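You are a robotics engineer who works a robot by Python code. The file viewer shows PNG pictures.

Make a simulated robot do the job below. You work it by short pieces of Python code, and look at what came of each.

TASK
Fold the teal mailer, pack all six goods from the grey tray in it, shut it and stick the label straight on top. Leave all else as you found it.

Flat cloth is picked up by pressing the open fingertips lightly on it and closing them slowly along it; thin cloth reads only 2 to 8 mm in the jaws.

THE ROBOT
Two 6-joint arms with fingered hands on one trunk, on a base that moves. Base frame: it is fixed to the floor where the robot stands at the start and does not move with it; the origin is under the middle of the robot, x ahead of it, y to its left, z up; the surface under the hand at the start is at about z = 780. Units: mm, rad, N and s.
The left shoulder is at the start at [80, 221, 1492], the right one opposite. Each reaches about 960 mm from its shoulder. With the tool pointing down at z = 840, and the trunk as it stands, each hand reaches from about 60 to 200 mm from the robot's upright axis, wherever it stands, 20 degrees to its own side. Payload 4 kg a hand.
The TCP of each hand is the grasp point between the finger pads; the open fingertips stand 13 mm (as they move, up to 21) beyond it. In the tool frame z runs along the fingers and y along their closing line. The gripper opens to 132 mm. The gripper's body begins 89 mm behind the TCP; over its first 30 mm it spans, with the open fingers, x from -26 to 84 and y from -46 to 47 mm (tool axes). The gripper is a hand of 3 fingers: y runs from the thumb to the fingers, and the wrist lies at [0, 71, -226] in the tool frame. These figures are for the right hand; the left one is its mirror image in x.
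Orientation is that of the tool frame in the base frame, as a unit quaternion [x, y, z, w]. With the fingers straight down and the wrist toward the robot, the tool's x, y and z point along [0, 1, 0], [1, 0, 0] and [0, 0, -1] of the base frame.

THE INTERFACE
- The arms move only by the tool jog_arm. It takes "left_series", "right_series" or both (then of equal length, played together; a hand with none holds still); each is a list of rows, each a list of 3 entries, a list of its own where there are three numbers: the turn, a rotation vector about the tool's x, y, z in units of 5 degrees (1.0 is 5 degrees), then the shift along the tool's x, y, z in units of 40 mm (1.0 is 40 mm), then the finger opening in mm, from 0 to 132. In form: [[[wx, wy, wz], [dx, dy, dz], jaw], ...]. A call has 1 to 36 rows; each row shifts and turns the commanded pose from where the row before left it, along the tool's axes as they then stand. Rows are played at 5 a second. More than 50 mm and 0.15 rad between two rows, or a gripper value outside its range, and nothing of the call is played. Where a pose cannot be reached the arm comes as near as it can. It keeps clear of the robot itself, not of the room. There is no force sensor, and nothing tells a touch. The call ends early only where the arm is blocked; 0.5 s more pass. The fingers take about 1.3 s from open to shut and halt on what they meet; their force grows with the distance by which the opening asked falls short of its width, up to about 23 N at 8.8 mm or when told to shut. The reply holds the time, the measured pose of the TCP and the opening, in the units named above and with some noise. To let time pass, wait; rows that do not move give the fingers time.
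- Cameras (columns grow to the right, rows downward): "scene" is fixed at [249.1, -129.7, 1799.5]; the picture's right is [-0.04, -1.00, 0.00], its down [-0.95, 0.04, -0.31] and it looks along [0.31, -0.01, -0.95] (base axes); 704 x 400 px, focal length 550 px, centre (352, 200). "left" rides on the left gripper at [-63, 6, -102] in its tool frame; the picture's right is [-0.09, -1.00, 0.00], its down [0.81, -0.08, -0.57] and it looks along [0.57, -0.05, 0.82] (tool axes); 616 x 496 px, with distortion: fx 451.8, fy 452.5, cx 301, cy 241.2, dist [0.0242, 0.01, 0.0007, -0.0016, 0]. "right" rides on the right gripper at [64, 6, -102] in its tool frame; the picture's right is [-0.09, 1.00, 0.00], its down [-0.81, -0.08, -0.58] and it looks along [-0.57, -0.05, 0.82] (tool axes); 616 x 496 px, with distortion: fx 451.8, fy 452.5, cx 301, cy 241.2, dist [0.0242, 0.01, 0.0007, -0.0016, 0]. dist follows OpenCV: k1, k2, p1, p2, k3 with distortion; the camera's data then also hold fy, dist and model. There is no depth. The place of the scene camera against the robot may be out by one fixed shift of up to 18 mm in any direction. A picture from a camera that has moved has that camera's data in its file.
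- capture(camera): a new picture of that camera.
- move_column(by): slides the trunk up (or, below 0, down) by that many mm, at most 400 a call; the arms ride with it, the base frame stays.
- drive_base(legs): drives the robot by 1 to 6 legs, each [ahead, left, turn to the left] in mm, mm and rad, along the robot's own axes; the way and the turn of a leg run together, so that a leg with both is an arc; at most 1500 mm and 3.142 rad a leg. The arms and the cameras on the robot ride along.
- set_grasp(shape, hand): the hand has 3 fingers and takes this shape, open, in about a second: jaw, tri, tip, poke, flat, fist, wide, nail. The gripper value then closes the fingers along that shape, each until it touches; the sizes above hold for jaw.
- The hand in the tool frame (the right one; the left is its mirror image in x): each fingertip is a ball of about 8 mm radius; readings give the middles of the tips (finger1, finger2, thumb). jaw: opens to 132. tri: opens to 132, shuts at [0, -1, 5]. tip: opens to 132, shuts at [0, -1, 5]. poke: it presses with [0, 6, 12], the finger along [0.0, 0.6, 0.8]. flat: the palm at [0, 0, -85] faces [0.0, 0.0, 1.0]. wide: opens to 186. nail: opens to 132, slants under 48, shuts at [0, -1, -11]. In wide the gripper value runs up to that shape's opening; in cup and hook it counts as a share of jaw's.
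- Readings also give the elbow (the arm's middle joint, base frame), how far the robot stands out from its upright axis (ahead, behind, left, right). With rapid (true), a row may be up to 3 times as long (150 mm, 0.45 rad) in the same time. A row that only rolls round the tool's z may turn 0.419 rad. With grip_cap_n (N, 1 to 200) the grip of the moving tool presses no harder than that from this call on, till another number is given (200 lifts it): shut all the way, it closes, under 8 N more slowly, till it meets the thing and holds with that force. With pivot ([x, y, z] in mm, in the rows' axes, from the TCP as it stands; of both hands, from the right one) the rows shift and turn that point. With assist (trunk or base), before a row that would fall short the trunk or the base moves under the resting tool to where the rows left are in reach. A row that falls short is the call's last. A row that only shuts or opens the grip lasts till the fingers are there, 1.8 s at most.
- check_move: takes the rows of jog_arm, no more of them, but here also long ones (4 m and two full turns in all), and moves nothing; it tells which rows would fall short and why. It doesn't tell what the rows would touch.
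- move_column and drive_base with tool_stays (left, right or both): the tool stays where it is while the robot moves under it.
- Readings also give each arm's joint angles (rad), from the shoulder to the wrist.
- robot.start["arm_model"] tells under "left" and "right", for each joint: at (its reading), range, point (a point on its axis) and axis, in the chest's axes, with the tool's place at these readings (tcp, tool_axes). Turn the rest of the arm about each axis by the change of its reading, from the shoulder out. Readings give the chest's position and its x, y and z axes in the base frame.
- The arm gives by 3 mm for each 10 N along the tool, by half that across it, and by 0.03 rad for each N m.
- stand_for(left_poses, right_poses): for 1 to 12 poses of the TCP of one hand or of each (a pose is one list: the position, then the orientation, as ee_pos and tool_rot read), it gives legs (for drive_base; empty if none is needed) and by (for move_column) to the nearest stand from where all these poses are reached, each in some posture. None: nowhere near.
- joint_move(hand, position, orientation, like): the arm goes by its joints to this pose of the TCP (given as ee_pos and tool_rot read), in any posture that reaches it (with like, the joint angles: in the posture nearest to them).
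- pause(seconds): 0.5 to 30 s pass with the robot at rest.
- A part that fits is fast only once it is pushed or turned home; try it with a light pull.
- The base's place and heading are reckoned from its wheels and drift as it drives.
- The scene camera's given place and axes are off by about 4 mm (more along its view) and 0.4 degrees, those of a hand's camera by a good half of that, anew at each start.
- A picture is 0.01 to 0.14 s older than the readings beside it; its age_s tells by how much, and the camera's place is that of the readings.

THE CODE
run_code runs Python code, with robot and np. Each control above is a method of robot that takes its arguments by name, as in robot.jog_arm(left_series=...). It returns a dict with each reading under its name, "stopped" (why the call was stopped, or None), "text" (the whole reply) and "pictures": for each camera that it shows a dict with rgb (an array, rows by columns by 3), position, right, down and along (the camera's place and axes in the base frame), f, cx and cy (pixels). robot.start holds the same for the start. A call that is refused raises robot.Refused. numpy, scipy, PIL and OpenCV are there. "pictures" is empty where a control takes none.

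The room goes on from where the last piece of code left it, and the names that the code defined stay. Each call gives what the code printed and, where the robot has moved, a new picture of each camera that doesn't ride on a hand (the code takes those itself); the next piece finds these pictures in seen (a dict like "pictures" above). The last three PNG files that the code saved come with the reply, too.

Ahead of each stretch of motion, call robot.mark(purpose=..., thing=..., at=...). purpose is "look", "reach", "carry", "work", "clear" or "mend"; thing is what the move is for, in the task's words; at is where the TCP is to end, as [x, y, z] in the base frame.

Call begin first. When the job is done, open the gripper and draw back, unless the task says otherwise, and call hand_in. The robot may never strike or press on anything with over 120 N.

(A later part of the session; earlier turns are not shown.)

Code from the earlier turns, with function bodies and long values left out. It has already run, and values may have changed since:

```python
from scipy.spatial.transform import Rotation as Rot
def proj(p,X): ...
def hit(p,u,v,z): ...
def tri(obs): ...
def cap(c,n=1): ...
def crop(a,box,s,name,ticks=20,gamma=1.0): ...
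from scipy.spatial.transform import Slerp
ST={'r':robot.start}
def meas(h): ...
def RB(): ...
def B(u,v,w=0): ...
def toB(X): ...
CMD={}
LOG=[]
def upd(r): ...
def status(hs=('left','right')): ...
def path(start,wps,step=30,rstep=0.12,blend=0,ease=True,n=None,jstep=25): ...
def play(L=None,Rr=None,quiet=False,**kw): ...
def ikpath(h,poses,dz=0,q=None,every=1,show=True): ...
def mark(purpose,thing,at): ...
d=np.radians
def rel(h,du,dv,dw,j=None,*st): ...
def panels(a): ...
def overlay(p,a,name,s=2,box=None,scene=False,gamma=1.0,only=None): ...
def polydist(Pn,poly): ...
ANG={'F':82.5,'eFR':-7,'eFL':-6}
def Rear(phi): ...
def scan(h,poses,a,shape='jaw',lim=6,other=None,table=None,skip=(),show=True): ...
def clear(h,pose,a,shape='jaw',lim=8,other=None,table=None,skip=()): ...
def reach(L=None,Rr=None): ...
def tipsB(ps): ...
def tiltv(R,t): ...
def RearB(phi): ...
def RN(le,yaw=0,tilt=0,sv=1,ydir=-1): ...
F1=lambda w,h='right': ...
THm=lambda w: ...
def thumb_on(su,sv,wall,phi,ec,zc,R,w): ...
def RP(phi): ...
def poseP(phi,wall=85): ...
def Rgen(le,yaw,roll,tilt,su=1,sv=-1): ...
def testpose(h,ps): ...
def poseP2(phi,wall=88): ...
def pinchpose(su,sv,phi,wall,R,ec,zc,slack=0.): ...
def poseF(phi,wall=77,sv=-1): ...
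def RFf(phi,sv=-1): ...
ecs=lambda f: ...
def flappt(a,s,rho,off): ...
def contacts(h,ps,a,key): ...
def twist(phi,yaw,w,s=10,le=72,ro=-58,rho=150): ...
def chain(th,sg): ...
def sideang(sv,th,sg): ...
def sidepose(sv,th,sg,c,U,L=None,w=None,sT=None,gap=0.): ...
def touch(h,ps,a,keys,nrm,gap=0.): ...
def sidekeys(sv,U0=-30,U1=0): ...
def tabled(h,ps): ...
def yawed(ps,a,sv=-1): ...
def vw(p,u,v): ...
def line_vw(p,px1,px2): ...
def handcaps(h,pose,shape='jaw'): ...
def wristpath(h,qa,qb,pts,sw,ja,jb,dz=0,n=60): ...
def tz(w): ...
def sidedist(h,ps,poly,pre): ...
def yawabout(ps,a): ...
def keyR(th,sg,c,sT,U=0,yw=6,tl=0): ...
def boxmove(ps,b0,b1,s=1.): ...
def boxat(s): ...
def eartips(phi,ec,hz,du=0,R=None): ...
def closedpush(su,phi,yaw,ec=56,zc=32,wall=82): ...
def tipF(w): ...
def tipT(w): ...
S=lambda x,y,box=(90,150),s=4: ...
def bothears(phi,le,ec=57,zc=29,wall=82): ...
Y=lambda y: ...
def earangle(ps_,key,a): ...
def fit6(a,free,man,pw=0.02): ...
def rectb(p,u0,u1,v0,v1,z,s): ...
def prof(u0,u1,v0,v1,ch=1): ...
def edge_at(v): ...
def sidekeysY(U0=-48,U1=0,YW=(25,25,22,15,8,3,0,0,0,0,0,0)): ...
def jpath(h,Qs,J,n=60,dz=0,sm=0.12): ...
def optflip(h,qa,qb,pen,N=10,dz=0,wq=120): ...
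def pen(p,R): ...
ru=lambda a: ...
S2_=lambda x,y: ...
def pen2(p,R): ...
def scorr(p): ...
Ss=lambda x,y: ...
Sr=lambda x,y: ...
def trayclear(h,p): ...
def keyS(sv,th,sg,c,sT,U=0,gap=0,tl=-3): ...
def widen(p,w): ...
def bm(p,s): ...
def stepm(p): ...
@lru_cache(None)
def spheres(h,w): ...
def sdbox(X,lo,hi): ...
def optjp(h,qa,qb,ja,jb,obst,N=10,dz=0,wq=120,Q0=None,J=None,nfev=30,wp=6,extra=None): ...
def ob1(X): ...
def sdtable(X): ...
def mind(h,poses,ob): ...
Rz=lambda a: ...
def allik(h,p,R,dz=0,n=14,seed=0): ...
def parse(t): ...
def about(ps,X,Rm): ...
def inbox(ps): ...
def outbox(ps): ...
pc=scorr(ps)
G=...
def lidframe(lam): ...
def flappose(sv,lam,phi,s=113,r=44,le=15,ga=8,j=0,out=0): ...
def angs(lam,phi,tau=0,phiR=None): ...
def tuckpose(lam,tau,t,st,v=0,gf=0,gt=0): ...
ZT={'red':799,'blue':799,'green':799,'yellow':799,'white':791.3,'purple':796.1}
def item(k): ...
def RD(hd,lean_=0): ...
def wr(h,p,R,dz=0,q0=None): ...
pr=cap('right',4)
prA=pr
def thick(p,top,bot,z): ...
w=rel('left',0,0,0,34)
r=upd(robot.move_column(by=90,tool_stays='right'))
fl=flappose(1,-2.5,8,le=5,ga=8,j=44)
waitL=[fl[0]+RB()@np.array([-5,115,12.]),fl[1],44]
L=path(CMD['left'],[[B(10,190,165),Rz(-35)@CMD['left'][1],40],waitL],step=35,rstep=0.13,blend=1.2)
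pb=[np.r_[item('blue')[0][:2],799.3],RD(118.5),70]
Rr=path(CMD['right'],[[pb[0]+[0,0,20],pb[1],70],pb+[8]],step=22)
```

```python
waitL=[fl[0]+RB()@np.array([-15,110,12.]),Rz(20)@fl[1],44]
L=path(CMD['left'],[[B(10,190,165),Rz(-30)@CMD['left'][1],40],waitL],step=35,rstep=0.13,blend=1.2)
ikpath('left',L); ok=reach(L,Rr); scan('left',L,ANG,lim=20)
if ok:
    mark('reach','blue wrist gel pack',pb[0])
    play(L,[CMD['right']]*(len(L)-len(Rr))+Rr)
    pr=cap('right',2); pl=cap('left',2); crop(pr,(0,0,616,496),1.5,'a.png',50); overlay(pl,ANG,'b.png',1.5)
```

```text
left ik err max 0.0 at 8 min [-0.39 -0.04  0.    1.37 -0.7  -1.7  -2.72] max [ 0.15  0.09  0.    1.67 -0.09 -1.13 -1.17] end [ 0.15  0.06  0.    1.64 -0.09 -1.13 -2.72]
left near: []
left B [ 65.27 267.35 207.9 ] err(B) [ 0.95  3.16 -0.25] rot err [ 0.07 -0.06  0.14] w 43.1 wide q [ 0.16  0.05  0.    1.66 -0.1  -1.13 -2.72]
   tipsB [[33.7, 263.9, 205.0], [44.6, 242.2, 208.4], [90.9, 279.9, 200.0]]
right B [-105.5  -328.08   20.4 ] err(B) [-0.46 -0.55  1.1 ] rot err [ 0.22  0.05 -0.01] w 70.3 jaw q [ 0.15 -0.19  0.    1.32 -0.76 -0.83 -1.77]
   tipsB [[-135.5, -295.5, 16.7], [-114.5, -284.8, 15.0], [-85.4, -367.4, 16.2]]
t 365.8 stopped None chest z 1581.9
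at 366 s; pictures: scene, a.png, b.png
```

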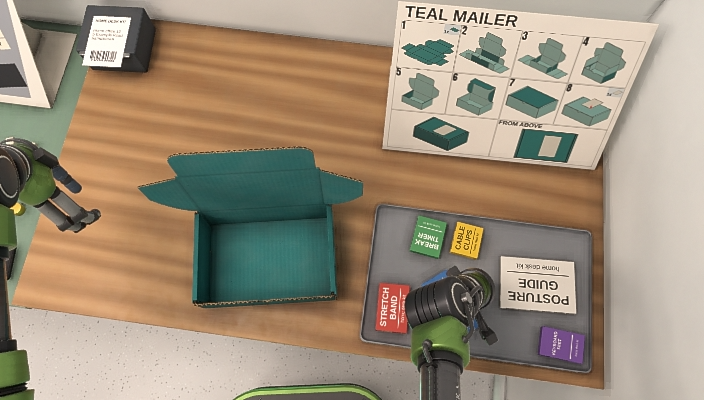

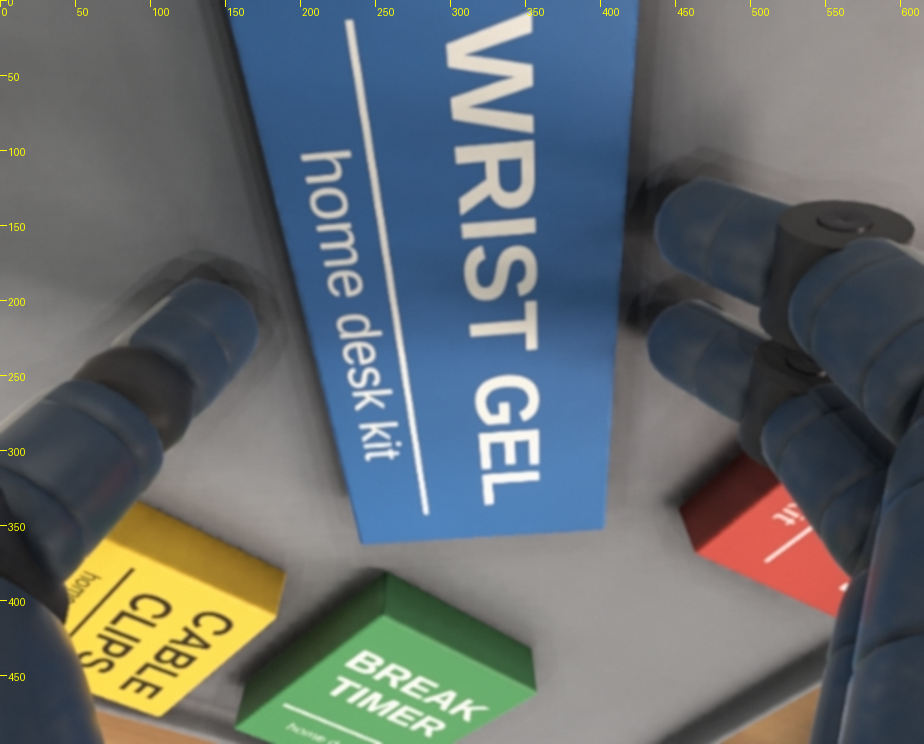

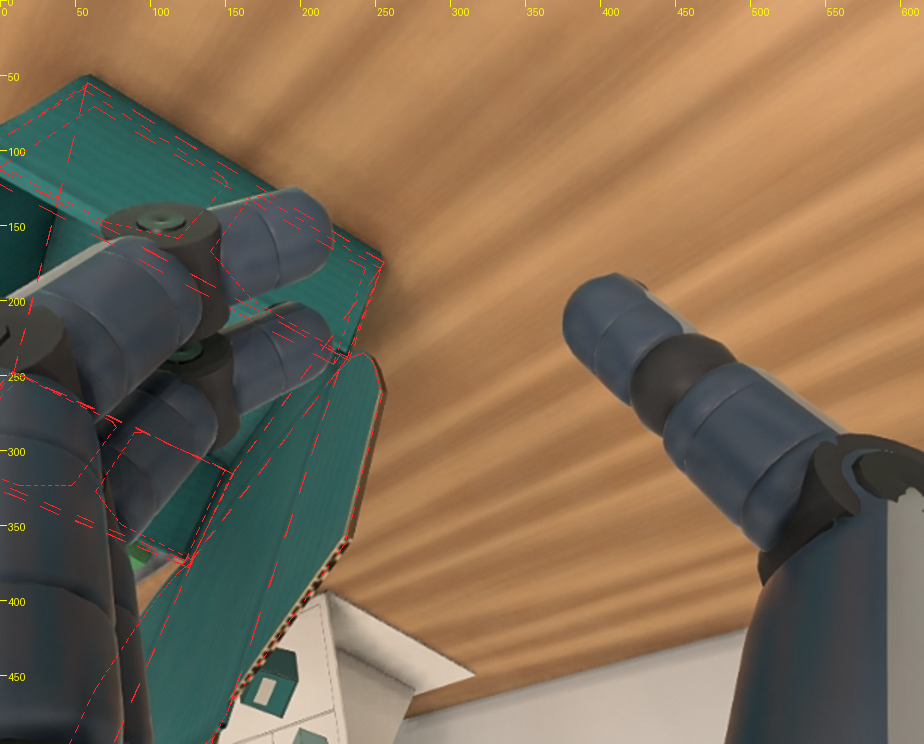

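```python
prB=cap('right',4)
for n,a_,b_ in (('blue',(259,226),(241,362)),('blue',(369,218),(402.5,352)),('green top',(268,268),(257,409)),('green bot',(269.5,253.5),(259,379.5)),('yel top',(217.5,269),(184,411)),('yel bot',(220.5,253.5),(191,380)),('red top',(412,231),(463.5,367)),('red bot',(407,217.5),(453,340))):
    print(n,tri([(prA,*a_),(prB,*b_)]))
crop(prB,(140,320,480,430),3.2,'a.png',10)
def carry(P,w_item,vdst,wtop,hd=90,u=2,jaw=0,ups=None):
    R1=RB()@RD(hd); dst=B(u,vdst,wtop); Rm=Slerp([0,1],Rot.from_matrix([P[1],R1]))
    a=toB(P[0]); f=lambda t:Rm(t).as_matrix()
    W=[[P[0]+[0,0,14],P[1],jaw,9],[P[0]+[0,0,55]+(dst-P[0])*[0.04,0.04,0],f(0.08),jaw,30],[B(min(-15,a[0]*0.5),min(-165,a[1]*0.55),122),f(0.7),jaw],[B(u-6,vdst-28,122),f(1),jaw],[B(u,vdst,100),R1,jaw,35],[dst+[0,0,16],R1,jaw,28],[dst,R1,jaw,8]]
    return path([P[0],P[1],jaw],W,step=45,rstep=0.13,blend=0.8)
P=[pb[0]-[0,0,2.0],pb[1],0]
Rr=carry(P,56,42,15.5); print(len(Rr)); ikpath('right',Rr); scan('right',[[p[0],p[1],58] for p in Rr],ANG,lim=15,skip=('base',),other=('left',[waitL]))
print([list(map(int,toB(p[0]))) for p in Rr])
```

```text
blue (array([ 432.59, -317.74,  803.32]), [array([0.8, 0. ]), array([-1.3, -0.1])])
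blue (array([ 407.5 , -271.26,  803.73]), [array([ 1. , -0.3]), array([-1.6,  0.3])])
green top (array([ 455.24, -304.23,  802.83]), [array([1.4, 0. ]), array([-2. , -0.1])])
green bot (array([ 455.97, -304.06,  789.34]), [array([1., 0.]), array([-1.5, -0.1])])
yel top (array([ 465.91, -328.15,  803.04]), [array([1. , 0.1]), array([-1.4, -0.2])])
yel bot (array([ 466.45, -328.32,  789.16]), [array([1.1, 0.2]), array([-1.6, -0.3])])
red top (array([ 406.1 , -248.53,  803.49]), [array([ 0.8, -0.3]), array([-1.3,  0.3])])
red bot (array([ 405.74, -249.  ,  792.05]), [array([ 0.7, -0.3]), array([-1. ,  0.3])])
18
right ik err max 33.0 at 17 min [-0.72 -0.22  0.    0.21 -0.77 -1.77 -1.8 ] max [ 0.14  0.69  0.    1.54 -0.52 -0.84 -0.6 ] end [-0.71  0.63  0.    0.21 -0.53 -1.26 -0.6 ]
right near: [(8.0, 15, 'f1p', 'iL'), (8.0, 15, 'f2p', 'iL'), (9.3, 14, 'f1p', 'rL'), (9.3, 14, 'f2p', 'rL'), (10.0, 15, 'f1m', 'iL'), (10.0, 15, 'f2m', 'iL'), (10.1, 14, 'f1m', 'rL'), (10.1, 14, 'f2m', 'rL')]
[[-105, -327, 21], [-104, -325, 33], [-102, -318, 54], [-94, -296, 76], [-82, -261, 91], [-68, -223, 105], [-54, -184, 117], [-43, -143, 122], [-32, -101, 122], [-22, -60, 122], [-12, -18, 121], [-3, 17, 114], [1, 37, 94], [2, 42, 69], [2, 42, 43], [2, 42, 27], [2, 42, 19], [2, 42, 15]]
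at 366 s; pictures: a.png
```

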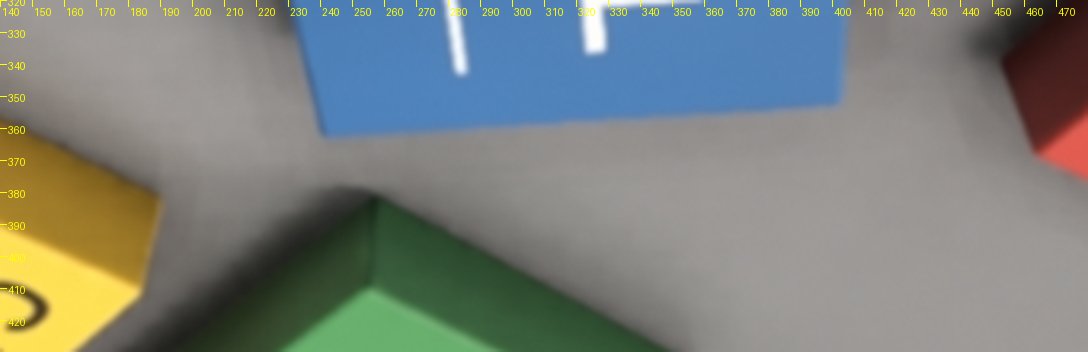

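```python
for n,a_,b_ in (('blue',(241,362),(446.8,268.8)),('blue',(402.5,352),(421.8,284.8)),('green',(257,409),(439,257))): print(n,tri([(prB,*a_),(pc,*b_)])[0])
Rr=carry(P,56,38,16.3,hd=180); print(len(Rr)); ikpath('right',Rr); scan('right',[[p[0],p[1],58] for p in Rr],ANG,lim=15,skip=('base',),other=('left',[waitL]))
def itempts(ps,Lx,Wy,t=13):
    g=np.array([[x,y,z_] for x in np.linspace(-Lx/2,Lx/2,5) for y in (-Wy/2,0,Wy/2) for z_ in (14,14-t)]); return toB(ps[0]+g@ps[1].T)
def itemclear(poses,Lx,Wy):
    PP=panels(ANG); o=[]
    for i,p in enumerate(poses):
        X=itempts(p,Lx,Wy); o+=[(round(float(polydist(X,poly).min()-1),1),i,k) for k,poly in PP.items() if k!='base']
    print('item near',sorted(o)[:4])
itemclear(Rr,115,56)
mark('reach','blue wrist gel pack',P[0])
play(Rr=[[P[0],P[1],70],[P[0],P[1],70],P],grip_cap_n=10)
pr=cap('right',2); crop(pr,(0,0,616,496),1.5,'a.png',50)
```

```text
blue [ 436.7  -316.63  799.92]
blue [ 409.42 -268.71  801.04]
green [ 458.72 -303.49  800.76]
20
right ik err max 0.0 at 16 min [-0.69 -0.26  0.    0.7  -0.81 -0.92 -2.36] max [ 0.14  0.31  0.    1.67 -0.47 -0.58 -1.76] end [-0.69  0.31  0.    0.7  -0.81 -0.58 -1.88]
right near: [(10.4, 17, 'thp', 'B'), (10.8, 16, 'thp', 'lid'), (12.4, 17, 'thm', 'B'), (12.8, 16, 'thm', 'lid')]
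item near [(16.5, 15, 'iL'), (16.5, 16, 'iL'), (16.5, 17, 'iL'), (16.5, 18, 'iL')]
right B [-105.01 -328.79   19.1 ] err(B) [ 0.02 -1.26  1.8 ] rot err [ 0.22  0.05 -0.01] w 53.9 jaw q [ 0.15 -0.18  0.    1.31 -0.77 -0.82 -1.77]
   tipsB [[-131.9, -303.0, 14.3], [-111.1, -292.6, 14.2], [-88.7, -361.3, 15.3]]
t 367.2 stopped None chest z 1581.9
at 367 s; pictures: scene, a.png
```

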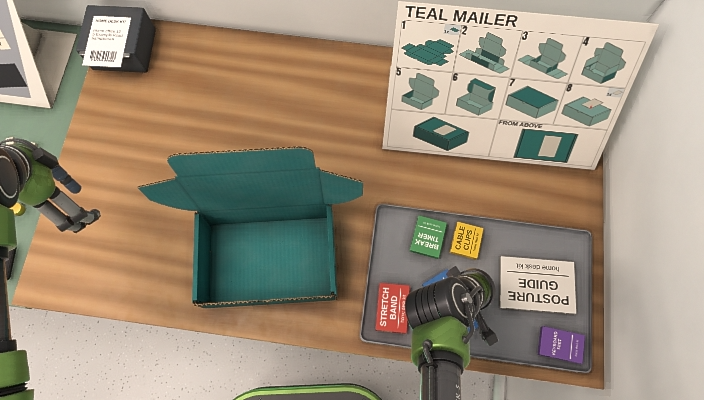

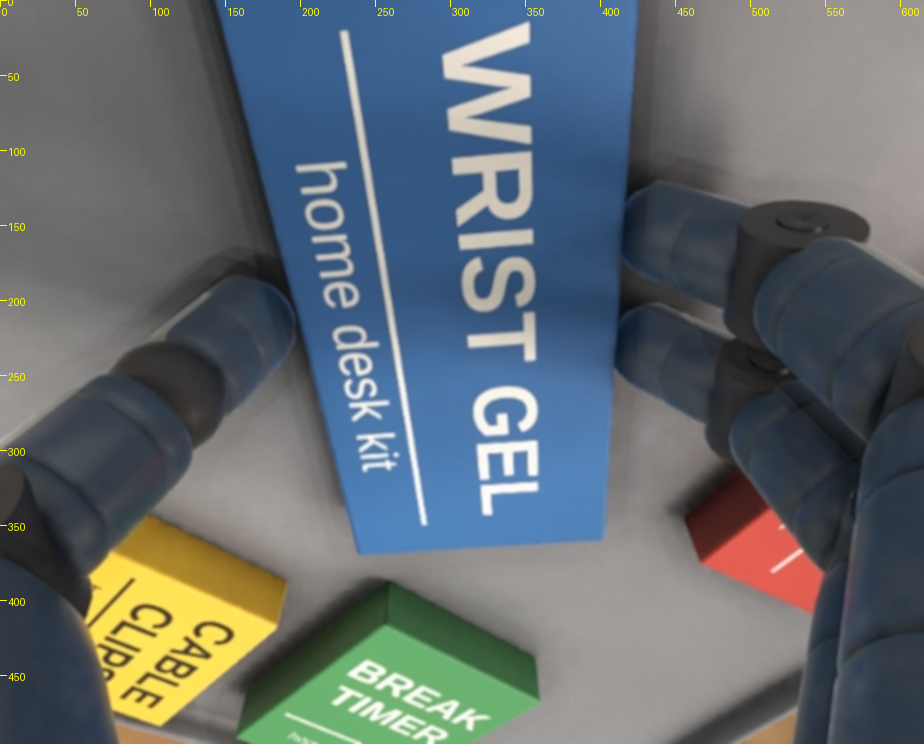

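```python
Rr=carry(P,56,38,15.6,hd=180)
mark('carry','blue wrist gel pack',Rr[-1][0])
play(Rr=Rr)
pr=cap('right',2); overlay(pr,ANG,'a.png',1.5)
```

```text
right B [ 4.35 37.39 17.3 ] err(B) [ 2.35 -0.61  1.7 ] rot err [ 0.49  0.16 -0.19] w 50.3 jaw q [-0.69  0.29  0.    0.74 -0.79 -0.59 -1.9 ]
   tipsB [[-28.3, 25.4, 12.5], [-28.8, 49.2, 11.6], [38.4, 36.9, 12.6]]
t 371.8 stopped None chest z 1582.7
at 372 s; pictures: scene, a.png
```

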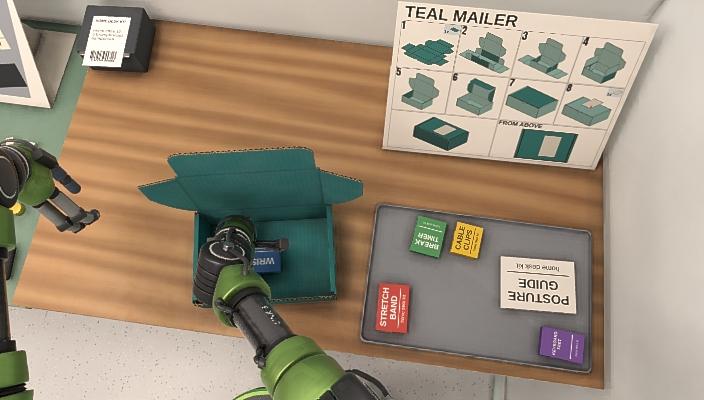

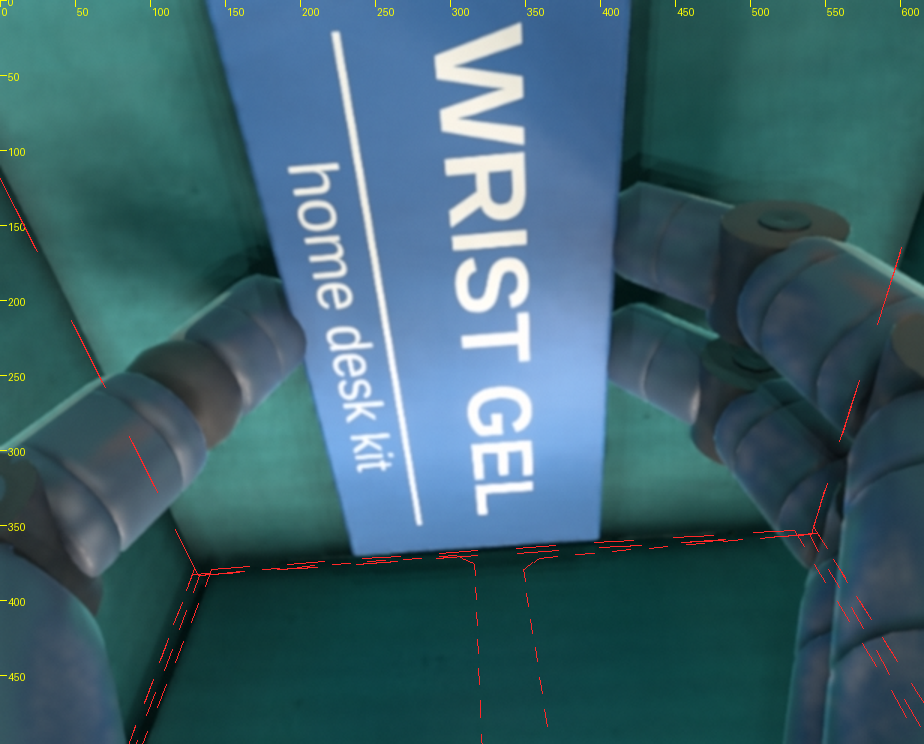

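```python
def release_to(wopen,T,lift=118):
    c=CMD['right']; cb_=toB(c[0]); a=toB(T[0]); Rm=Slerp([0,1],Rot.from_matrix([c[1],T[1]])); f=lambda t:Rm(t).as_matrix()
    o=[c[0],c[1],wopen]
    W=[[c[0]+[0,0,14],c[1],wopen,14],[B(cb_[0]-2,cb_[1],92),c[1],wopen,40],[B(cb_[0]-10,cb_[1]-30,lift),f(0.12),wopen],[B(min(-15,a[0]*0.5),min(-165,a[1]*0.55),lift),f(0.7),T[2]],[T[0]+[0,0,30]+(c[0]-T[0])*[0.04,0.04,0],f(0.97),T[2]],T+[25]]
    return [o]+path(o,W,step=45,rstep=0.13,blend=0.8)
cr_,_=item('red'); yv=np.array([np.cos(d(81.8)),np.sin(d(81.8)),0])
T=[np.r_[cr_[:2],826.]-2*yv,RD(81.8),64]
Rr=release_to(64,T); print(len(Rr)); ikpath('right',Rr); scan('right',Rr,ANG,lim=15,skip=('base',))
if reach(None,Rr):
    mark('reach','red stretch band pack',T[0])
    play(Rr=Rr); pr=cap('right',4); crop(pr,(0,0,616,496),1.7,'a.png',20)
```

```text
19
right ik err max 0.0 at 16 min [-0.69 -0.11  0.    0.68 -0.82 -1.59 -2.17] max [-0.24  0.32  0.    1.5  -0.58 -0.57 -1.05] end [-0.24 -0.09  0.    1.3  -0.64 -1.53 -1.05]
right near: [(10.4, 0, 'thp', 'B'), (11.7, 2, 'thp', 'lid'), (12.4, 0, 'thm', 'B'), (13.7, 2, 'thm', 'lid')]
right B [-104.77 -222.97   47.4 ] err(B) [0.11 0.09 1.4 ] rot err [0.58 0.06 0.18] w 64.6 jaw q [-0.24 -0.1   0.    1.33 -0.63 -1.53 -1.06]
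   tipsB [[-110.1, -180.5, 41.6], [-86.5, -185.5, 43.0], [-111.4, -263.2, 42.7]]
t 377.1 stopped None chest z 1582.2
at 377 s; pictures: scene, a.png
```

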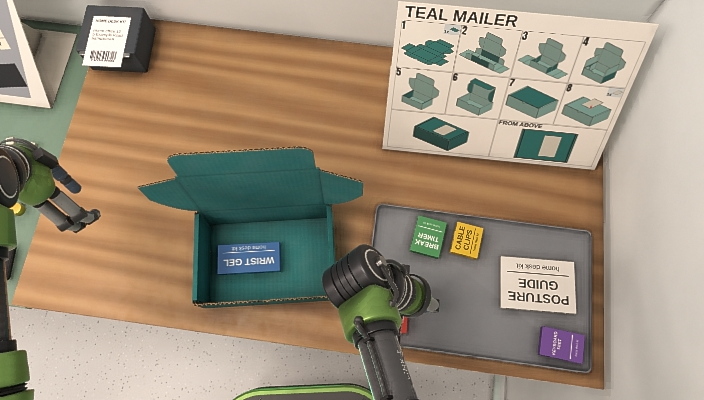

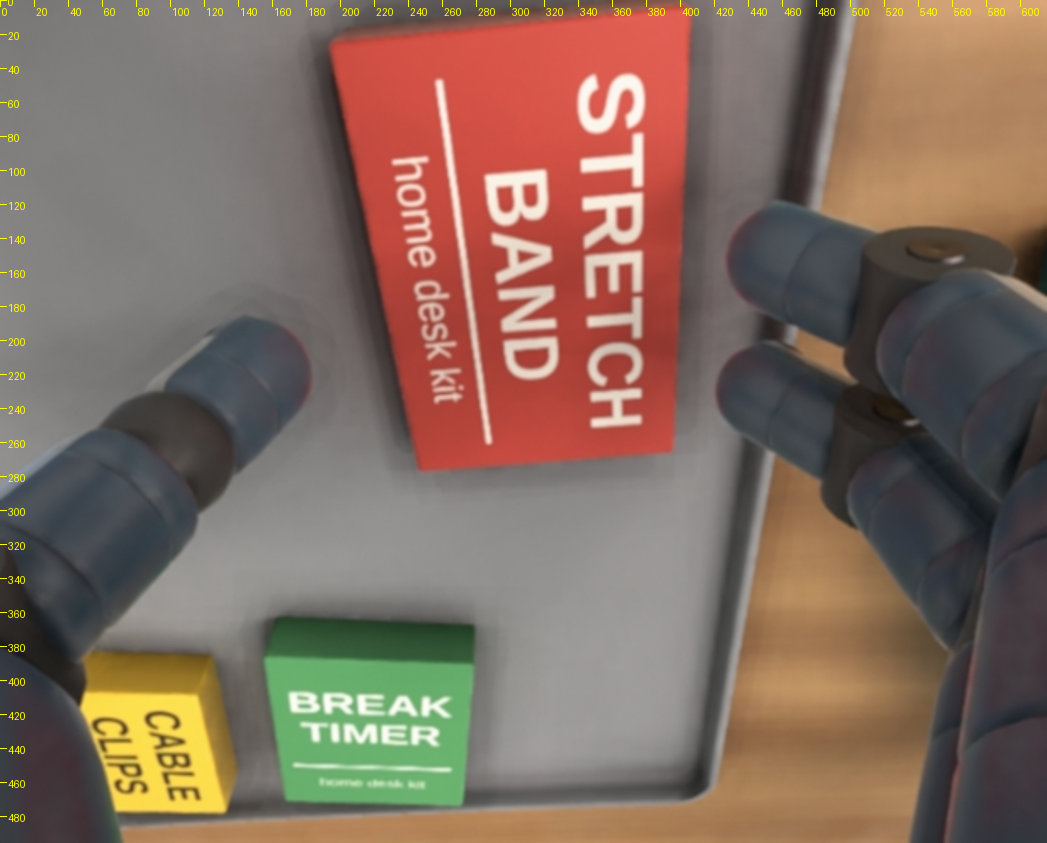

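```python
def toT(h,X): p,R=meas(h); return np.round((np.asarray(X)-p)@R,1)
prC=pr
for z in (799,801):
    print(z,[toT('right',hit(pr,*q,z)).tolist() for q in ((194,25),(405,4),(395,265),(246,276))])
for z in (793,796,799):
    print('rim',z,[toT('right',hit(pr,*q,z)).tolist() for q in ((487,60),(496,60),(441,300),(448,300))])
print('wall foot',[toT('right',hit(pr,*q,786.5)).tolist() for q in ((472,60),(432,300))])
print(tri([(pr,395,265),(pc,379.8,282.6)]),tri([(pr,246,276),(pc,410,285.2)]),tri([(pr,410,466),(pc,379,205)]))
print(ST['r']['right_fingertips'])
crop(pr,(420,0,520,130),7,'a.png',10); crop(pr,(100,350,440,496),3.2,'b.png',10)
```

```text
799 [[43.4, -24.5, 28.3], [43.1, 30.4, 28.8], [-42.0, 30.2, 28.6], [-41.7, -24.8, 28.0]]
801 [[43.7, -24.0, 26.3], [43.5, 30.0, 26.8], [-40.4, 29.8, 26.6], [-40.1, -24.4, 26.1]]
rim 793 [[25.6, 55.5, 35.0], [25.3, 58.1, 35.0], [-66.7, 50.3, 34.7], [-67.0, 53.1, 34.7]]
rim 796 [[26.4, 54.4, 32.0], [26.2, 56.9, 32.0], [-63.9, 49.3, 31.7], [-64.1, 52.1, 31.7]]
rim 799 [[27.2, 53.3, 29.0], [27.0, 55.8, 29.0], [-61.0, 48.3, 28.7], [-61.3, 51.0, 28.7]]
wall foot [[24.2, 53.4, 41.5], [-72.5, 48.6, 41.2]]
(array([ 416.54, -192.06,  799.32]), [array([-1.4,  0.6]), array([-0.3,  0.1])]) (array([ 410.2 , -247.09,  796.88]), [array([-1.3, -0.1]), array([-0.2, -0.1])]) (array([ 567.02, -199.7 ,  792.34]), [array([-0.5,  0.2]), array([-0.1,  0. ])])
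[[12.1, 41.0, 6.2], [-12.0, 39.9, 4.8], [0.0, -40.8, 4.3]]
at 377 s; pictures: a.png, b.png
```

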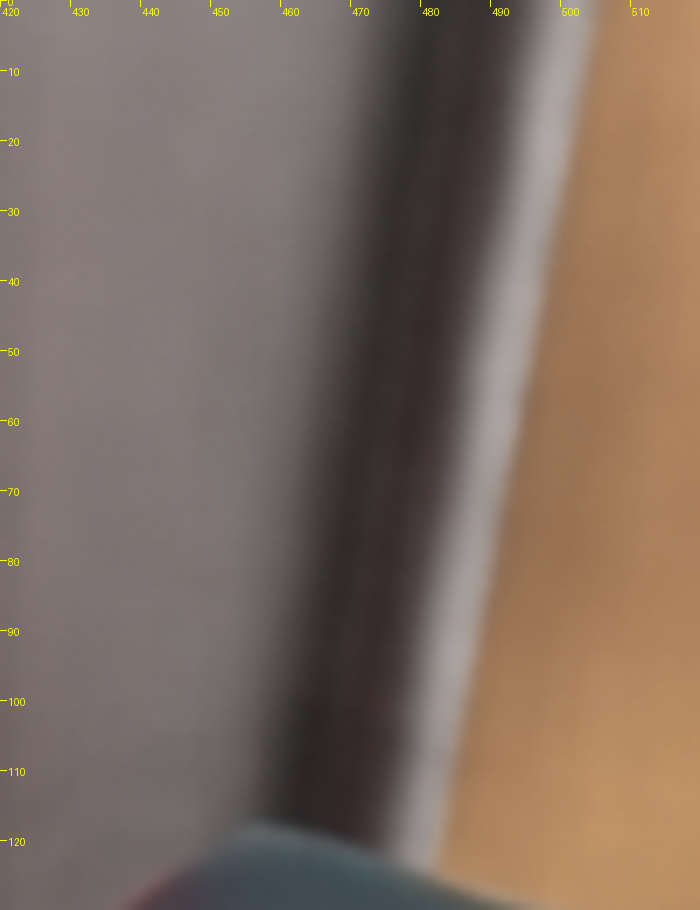

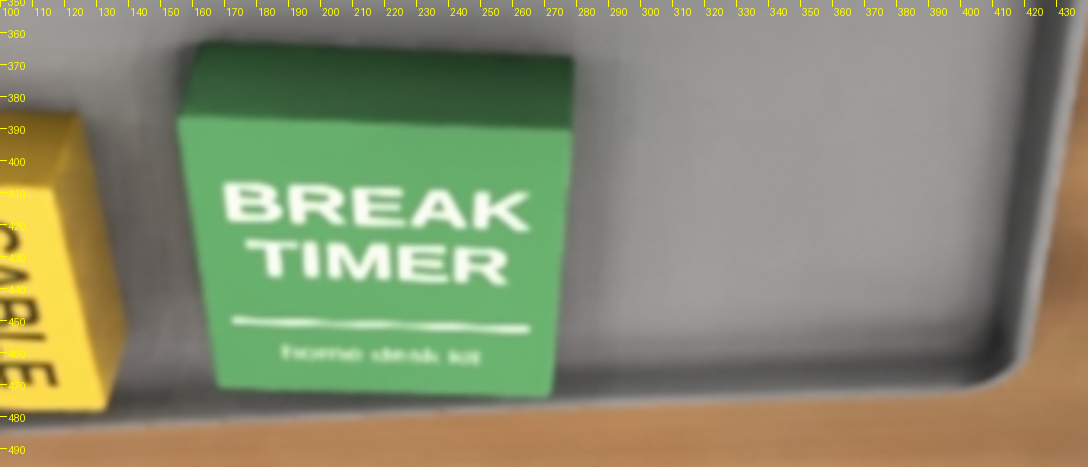

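```python
def pick(dx,dy,z,thing,wo=None,step=12):
    c=CMD['right']; wo=wo or c[2]; p=c[0]+c[1]@np.array([dx,dy,0.]); p[2]=z; P=[p,c[1],wo]
    mark('reach',thing,p)
    Rr=path(c,[[p+[0,0,14],c[1],wo,step],P+[7]],blend=0.3)
    play(Rr=Rr+[P,[p,c[1],0]],grip_cap_n=10)
    return [p,c[1],0]
P=pick(0.5,0.6,797.3,'red stretch band pack')
pr=cap('right',2); crop(pr,(0,0,616,496),1.3,'a.png',50)
Rr=carry(P,56,30,28.4,hd=180); print(len(Rr)); ikpath('right',Rr); scan('right',[[p[0],p[1],58] for p in Rr],ANG,lim=15,skip=('base',)); itemclear(Rr,86,56)
```

```text
right B [-104.68 -223.07   18.3 ] err(B) [ 0.61 -0.68  1.  ] rot err [0.58 0.06 0.18] w 52.7 jaw q [-0.24 -0.06  0.    1.19 -0.64 -1.46 -1.01]
   tipsB [[-110.9, -187.4, 13.8], [-86.9, -191.7, 13.2], [-110.5, -257.8, 14.6]]
t 379.5 stopped None chest z 1582.2
22
right ik err max 0.0 at 21 min [-0.68 -0.19  0.    0.83 -0.73 -1.52 -2.31] max [-0.24  0.25  0.    1.63 -0.5  -0.62 -1.  ] end [-0.68  0.25  0.    0.83 -0.73 -0.62 -1.98]
right near: [(10.4, 20, 'thp', 'B'), (10.5, 20, 'thp', 'lid'), (12.4, 20, 'thm', 'B'), (12.5, 20, 'thm', 'lid')]
item near [(15.5, 9, 'rR'), (15.5, 9, 'sR'), (15.8, 8, 'rR'), (15.8, 8, 'sR')]
at 379 s; pictures: scene, a.png
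```

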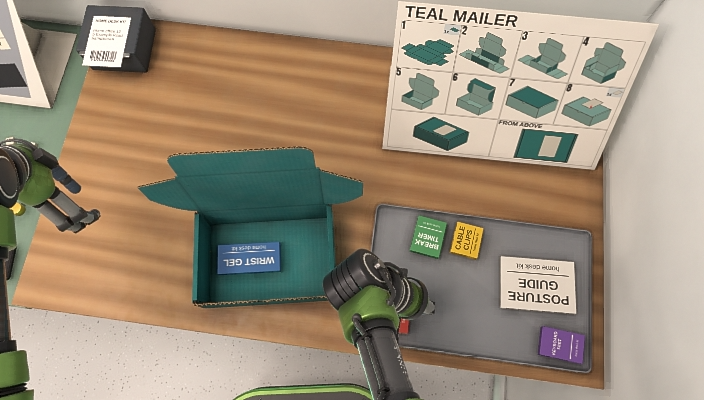

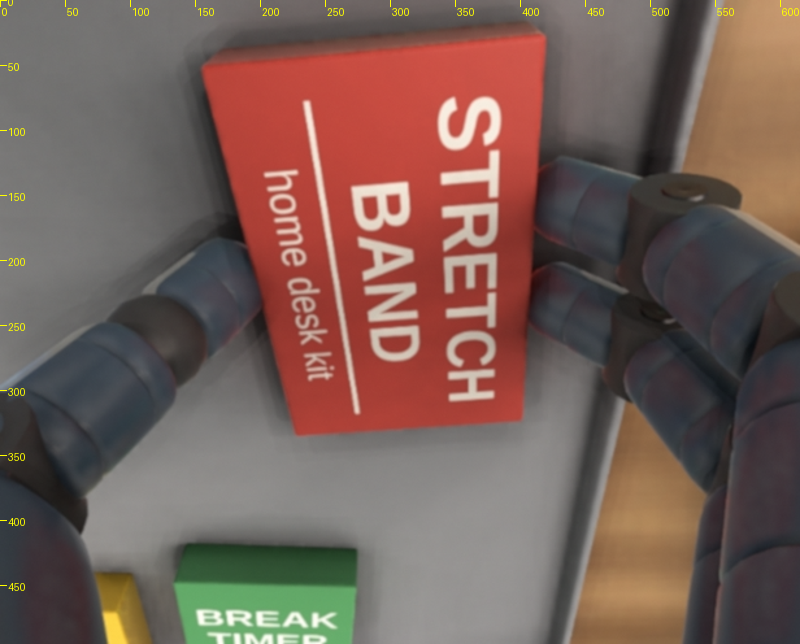

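```python
mark('carry','red stretch band pack',Rr[-1][0])
play(Rr=Rr)
pr=cap('right',2); crop(pr,(0,0,616,496),1.3,'a.png',50)
# gaps round the green pack, from the earlier picture
cg,og=item('green'); ey=np.array([np.cos(d(162.7)),np.sin(d(162.7)),0]); ex=np.array([np.cos(d(72.7)),np.sin(d(72.7)),0])
f=lambda X:np.round([(X-cg)@ex,(X-cg)@ey],1).tolist()
print('green',[f(hit(prC,*q,798)) for q in ((156,386),(278,390),(272,473.5),(168,470.5))],'yellow',[f(hit(prC,*q,798)) for q in ((116,408.5),(133,478))])
for z in (792,795): print('rim',z,[f(hit(prC,*q,z)) for q in ((160,480.5),(280,475.5))], [f(hit(pc,*q,z)) for q in ((420,210.3),(448,213.8))])
```

```text
right B [ 2.46 29.23 30.6 ] err(B) [ 0.46 -0.77  2.2 ] rot err [ 0.16 -0.16  0.14] w 50.1 jaw q [-0.68  0.23  0.    0.87 -0.72 -0.64 -2.  ]
   tipsB [[-31.6, 17.3, 25.6], [-31.4, 41.7, 25.1], [35.2, 29.2, 26.6]]
t 384.4 stopped None chest z 1580.8
green [[-26.5, 33.4], [28.5, 33.4], [28.2, -38.2], [-27.7, -37.6]] yellow [[-46.8, 15.9], [-47.2, -45.8]]
rim 792 [[-35.6, -59.7], [33.0, -51.4]] [[26.5, -46.8], [-26.7, -53.8]]
rim 795 [[-34.3, -53.8], [32.8, -45.7]] [[26.6, -45.8], [-26.4, -52.8]]
at 384 s; pictures: scene, a.png
```

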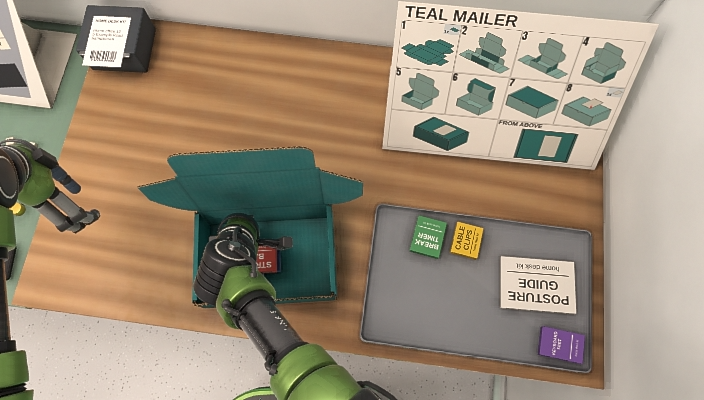

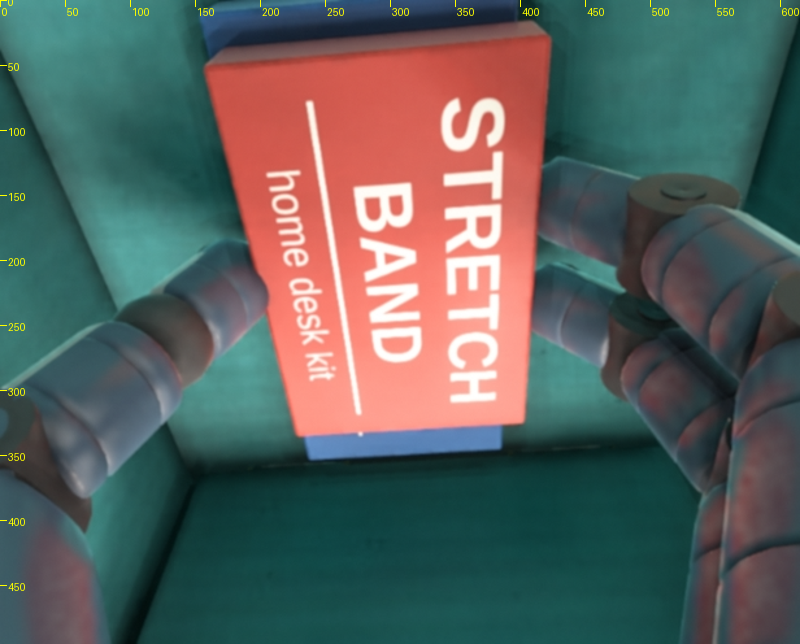

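```python
T=[np.r_[cg[:2],826.]+ey*32+ex*2.5,RD(72.7),64]
Rr=release_to(64,T); print(len(Rr)); ikpath('right',Rr); scan('right',Rr,ANG,lim=15,skip=('base',))
if reach(None,Rr):
    mark('reach','green break timer pack',T[0])
    play(Rr=Rr); pr=cap('right',4); crop(pr,(0,0,616,496),1.7,'a.png',20)
```

```text
20
right ik err max 0.0 at 0 min [-0.68  0.03  0.    0.84 -0.72 -1.54 -2.19] max [-0.03  0.25  0.    1.4  -0.57 -0.63 -1.06] end [-0.03  0.21  0.    0.95 -0.66 -1.46 -1.06]
right near: [(10.4, 0, 'thp', 'B'), (10.4, 1, 'thp', 'lid'), (12.4, 0, 'thm', 'B'), (12.4, 1, 'thm', 'lid')]
right B [  -5.74 -287.77   46.4 ] err(B) [ 0.46 -1.01  0.4 ] rot err [ 0.38  0.17 -0.19] w 64.0 jaw q [-0.02  0.2   0.    0.97 -0.65 -1.46 -1.07]
   tipsB [[-4.5, -246.1, 41.6], [18.6, -253.8, 42.4], [-18.6, -327.0, 42.2]]
t 389.7 stopped None chest z 1582.3
at 390 s; pictures: scene, a.png
```

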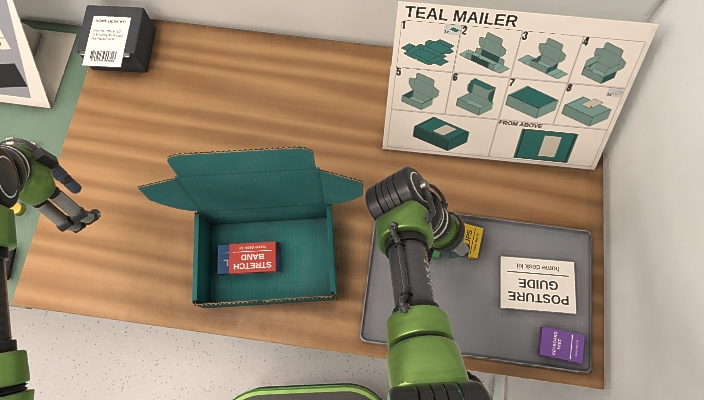

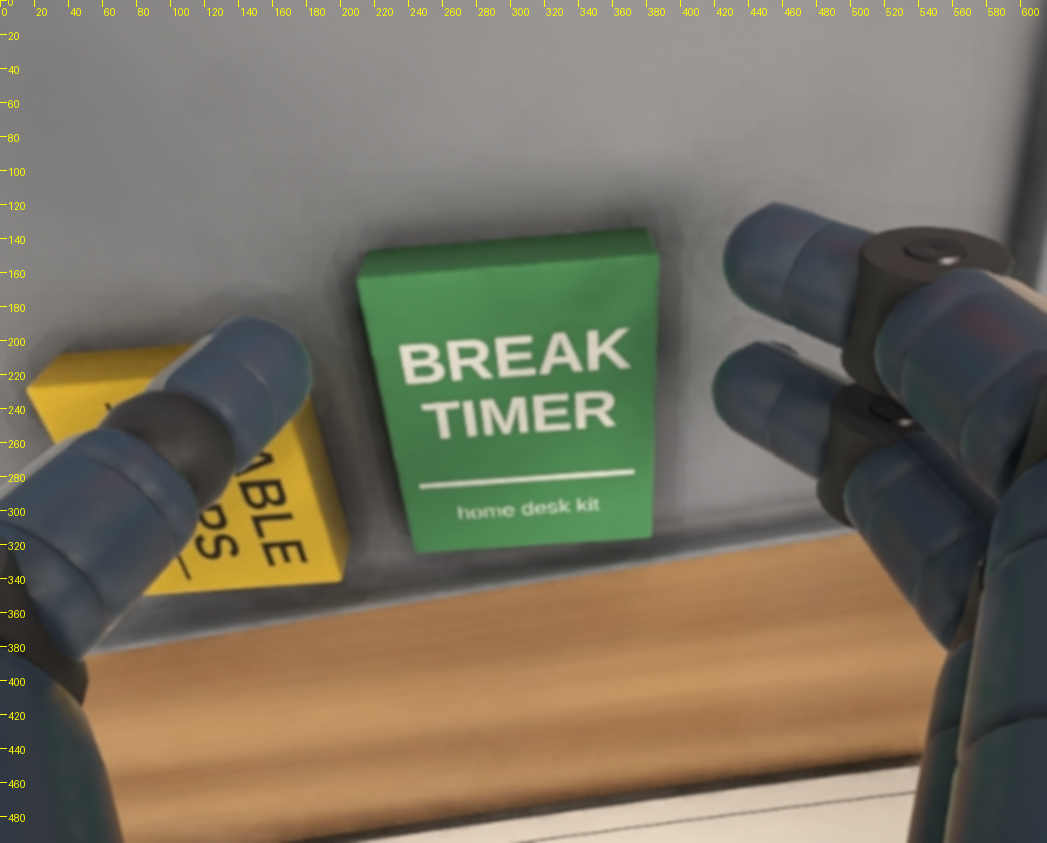

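```python
prD=pr
for z in (798,800):
    print(z,[toT('right',hit(pr,*q,z)).tolist() for q in ((209.5,163),(388,149),(383,315),(244,325))],'yellow',[toT('right',hit(pr,*q,z)).tolist() for q in ((15,228),(201,342),(175,268))])
print(ST['r']['right_fingertips'])
```

```text
798 [[4.9, -27.0, 28.3], [4.4, 28.6, 28.6], [-65.9, 27.9, 28.2], [-66.1, -27.8, 27.9]] yellow [[-12.8, -97.3, 27.8], [-74.0, -47.1, 27.8], [-34.9, -48.1, 28.0]]
800 [[5.8, -26.5, 26.3], [5.3, 28.3, 26.6], [-63.9, 27.6, 26.2], [-64.1, -27.3, 25.9]] yellow [[-11.6, -95.7, 25.8], [-71.9, -46.2, 25.8], [-33.4, -47.2, 26.0]]
[[12.2, 39.8, 5.1], [-12.1, 40.0, 4.2], [-0.5, -41.3, 4.0]]
at 390 s; pictures: none, as the robot has not moved
```

```python
c=CMD['right']; t=lambda dx,dy,z:np.r_[(c[0]+c[1]@np.array([dx,dy,0.]))[:2],z]
p=t(-25,3.7,797.8); mark('reach','green break timer pack',p)
Rr=path(c,[[t(1,3.7,806),c[1],64,12],[t(-2,3.7,798.6),c[1],64,8],[p,c[1],64,10]],blend=0.3)
P=[t(-25,1.5,797.6),c[1],0]
play(Rr=Rr+[[p,c[1],64],[P[0],P[1],54],P],grip_cap_n=10)
pr=cap('right',2); crop(pr,(0,0,616,496),1.3,'a.png',50)
Rr=carry(P,56,-62,15.4,hd=180); print(len(Rr)); ikpath('right',Rr); scan('right',[[p[0],p[1],58] for p in Rr],ANG,lim=15,skip=('base',)); itemclear(Rr,80,56)
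print([list(map(int,toB(p[0]))) for p in Rr])
```

```text
right B [  16.84 -293.19   17.4 ] err(B) [-1.13  0.13 -0.2 ] rot err [ 0.49  0.15 -0.19] w 52.0 jaw q [-0.01  0.37  0.    0.62 -0.68 -1.31 -0.97]
   tipsB [[16.6, -257.0, 12.2], [39.6, -264.7, 12.7], [5.8, -324.7, 14.5]]
t 392.2 stopped None chest z 1582.3
23
right ik err max 0.0 at 5 min [-0.48 -0.1   0.    0.61 -0.72 -1.42 -2.59] max [-0.01  0.38  0.    1.55 -0.35 -0.52 -0.96] end [-0.48  0.11  0.    0.97 -0.6  -0.52 -2.24]
right near: [(10.4, 20, 'thp', 'B'), (10.8, 19, 'thp', 'lid'), (11.0, 0, 'wrist', 'dR'), (12.4, 20, 'thm', 'B'), (12.8, 19, 'thm', 'lid')]
item near [(5.5, 17, 'iR'), (5.5, 17, 'rR'), (10.0, 18, 'iR'), (10.0, 19, 'iR')]
[[17, -293, 22], [17, -292, 34], [17, -286, 57], [15, -276, 74], [11, -264, 80], [8, -251, 86], [4, -237, 91], [1, -224, 97], [-2, -211, 102], [-5, -198, 108], [-9, -185, 113], [-12, -172, 118], [-13, -157, 121], [-11, -140, 122], [-8, -123, 122], [-6, -106, 122], [-3, -87, 117], [0, -68, 99], [1, -62, 72], [1, -62, 45], [1, -62, 28], [1, -62, 19], [1, -62, 15]]
at 392 s; pictures: scene, a.png
```

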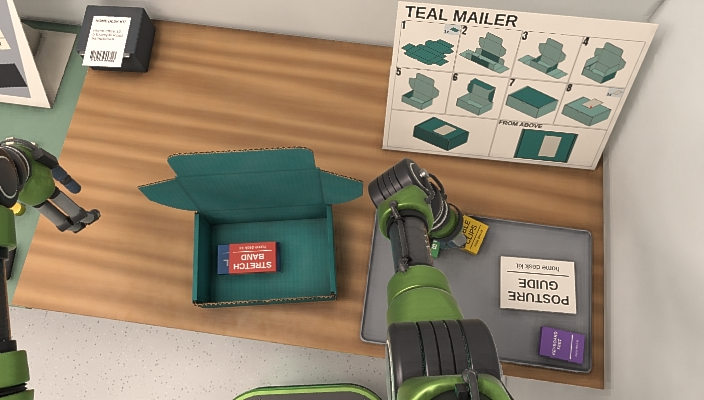

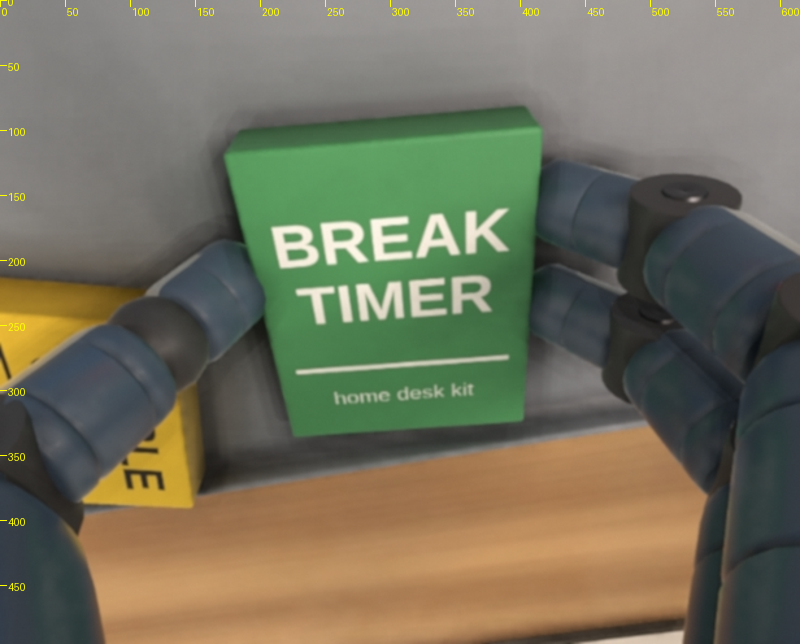

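```python
print([toT('right',hit(pr,*q,798.5)).tolist() for q in ((173,118),(417,97),(403,323),(226,335))])
print('blue',[toB(hit(scorr(cap('scene',3)),*q,795.5)).round(1).tolist() for q in ((218,245),(278,242),(280,272),(217,274))])
Rr=carry(P,56,-69,15.4,hd=180); itemclear(Rr,56,56)
mark('carry','green break timer pack',Rr[-1][0])
play(Rr=Rr)
pr=cap('right',2); overlay(pr,ANG,'a.png',1.3); ps=cap('scene',6); pc=scorr(ps); crop(ps,(435,205,505,270),12,'b.png',5)
```

```text
[[28.3, -26.1, -1.1], [27.9, 29.1, -0.7], [-42.4, 28.5, -1.1], [-42.1, -27.2, -1.5]]
blue [[31.9, 95.2, 15.5], [30.4, -16.9, 15.5], [-26.5, -19.3, 15.5], [-22.8, 96.4, 15.5]]
item near [(9.7, 17, 'iR'), (9.7, 17, 'rR'), (15.0, 18, 'iR'), (15.0, 19, 'iR')]
right B [  2.25 -67.09  16.5 ] err(B) [0.25 1.91 1.1 ] rot err [ 0.24  0.08 -0.02] w 51.1 jaw q [-0.46  0.09  0.    1.01 -0.57 -0.52 -2.29]
   tipsB [[-31.9, -79.0, 11.0], [-32.1, -54.7, 11.7], [36.5, -67.0, 12.3]]
t 397.3 stopped None chest z 1582.6
at 397 s; pictures: scene, a.png, b.png
```

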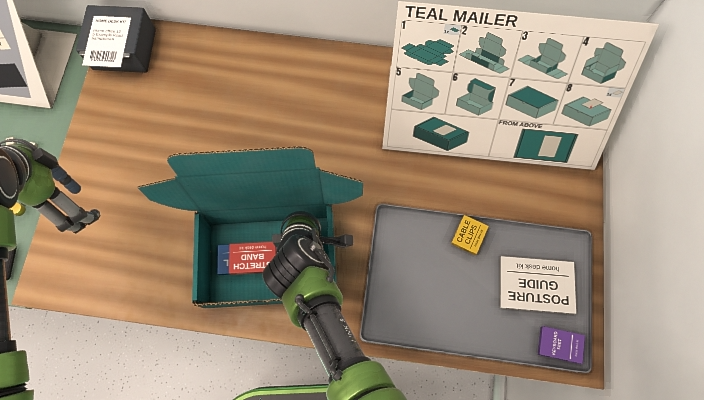

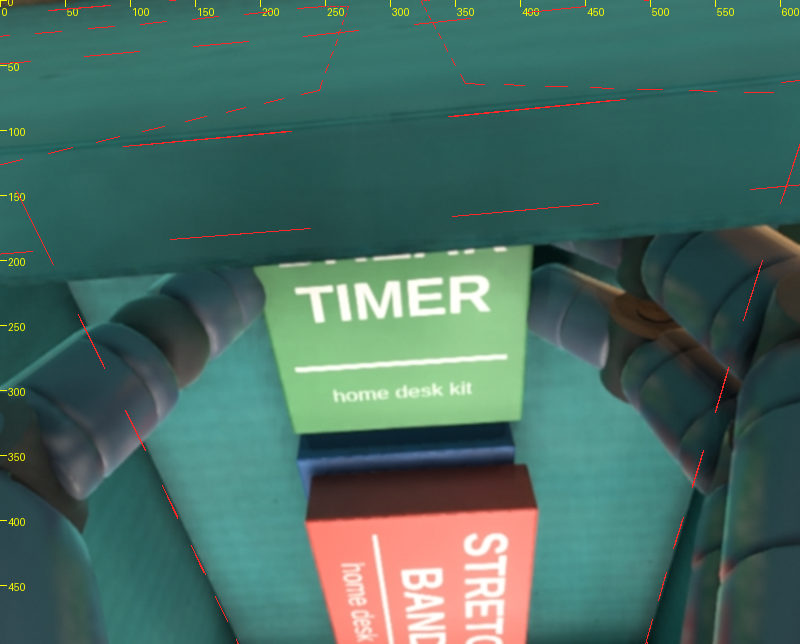

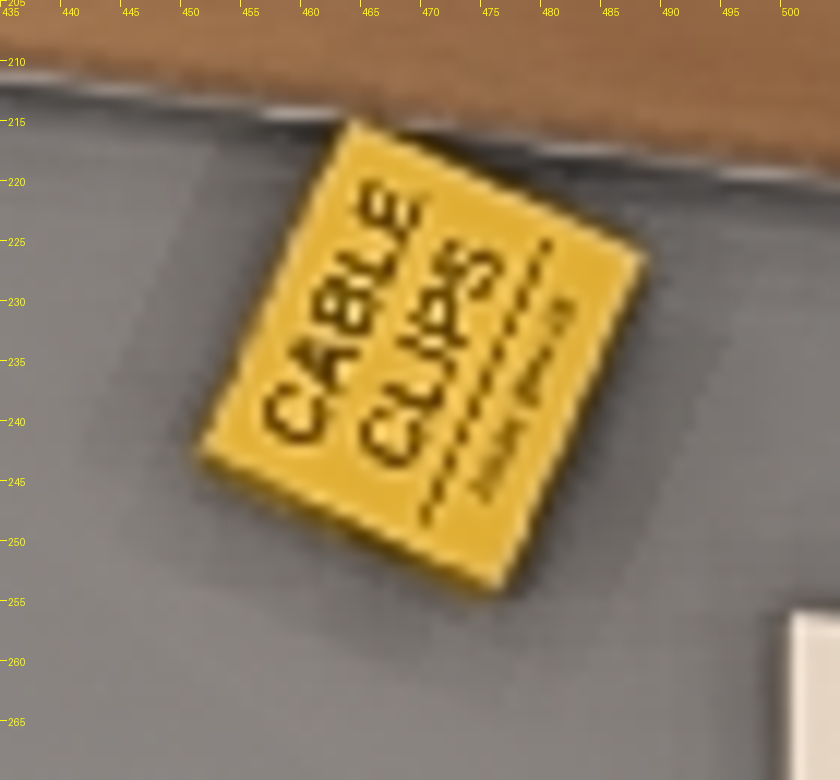

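```python
G['yellow']=[(451,242.8),(464,214.8),(489.2,226.2),(476.5,254)]; cy,oy=item('yellow'); print(cy,oy); hd=oy[1][1]
T=[np.r_[cy[:2],818.]+RD(hd)@np.array([3,0,0.]),RD(hd),64]
Rr=release_to(64,T); Pp=[np.r_[T[0][:2],797.6],T[1],64]; Rr=release_to(64,T)[:-1]; Rr=Rr+path(Rr[-1],[[T[0]-[0,0,6],T[1],64,14],Pp+[8]],ease=False)
print(len(Rr)); ikpath('right',Rr); scan('right',Rr,ANG,lim=15,skip=('base',)); print([list(map(int,toB(p[0]))) for p in Rr])
if reach(None,Rr):
    mark('reach','yellow cable clips pack',Pp[0])
    P=[Pp[0],Pp[1],0]
    play(Rr=Rr+[Pp,P],grip_cap_n=10); pr=cap('right',2); crop(pr,(0,0,616,496),1.3,'a.png',20)
```

```text
[ 500.59 -367.33  798.  ] [(60.7, 151.2), (51.0, 61.2)]
25
right ik err max 3.5 at 24 min [-0.46 -0.05  0.    0.21 -0.72 -1.53 -2.48] max [ 0.18  0.58  0.    1.49 -0.42 -0.51 -0.82] end [ 0.18  0.58  0.    0.21 -0.72 -1.16 -0.82]
right near: [(10.4, 0, 'thp', 'B'), (11.6, 2, 'thp', 'lid'), (12.4, 0, 'thm', 'B'), (13.6, 2, 'thm', 'lid')]
[[1, -69, 15], [1, -69, 22], [1, -69, 49], [0, -71, 82], [-3, -82, 103], [-6, -96, 114], [-8, -108, 118], [-9, -120, 118], [-10, -131, 118], [-10, -142, 118], [-11, -153, 118], [-12, -165, 118], [-13, -176, 118], [-13, -187, 118], [-14, -199, 117], [-11, -219, 113], [-5, -252, 103], [2, -287, 92], [9, -322, 81], [15, -353, 68], [18, -371, 49], [18, -374, 38], [18, -375, 29], [18, -375, 23], [18, -375, 17]]
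right B [  20.52 -376.69   17.4 ] err(B) [ 1.72 -0.75 -0.2 ] rot err [ 0.19 -0.17 -0.02] w 48.9 jaw q [ 0.18  0.62  0.    0.15 -0.73 -1.14 -0.81]
   tipsB [[26.2, -343.1, 12.5], [47.5, -355.3, 12.9], [3.4, -406.4, 13.1]]
t 404.6 stopped None chest z 1581.7
at 405 s; pictures: scene, a.png
```

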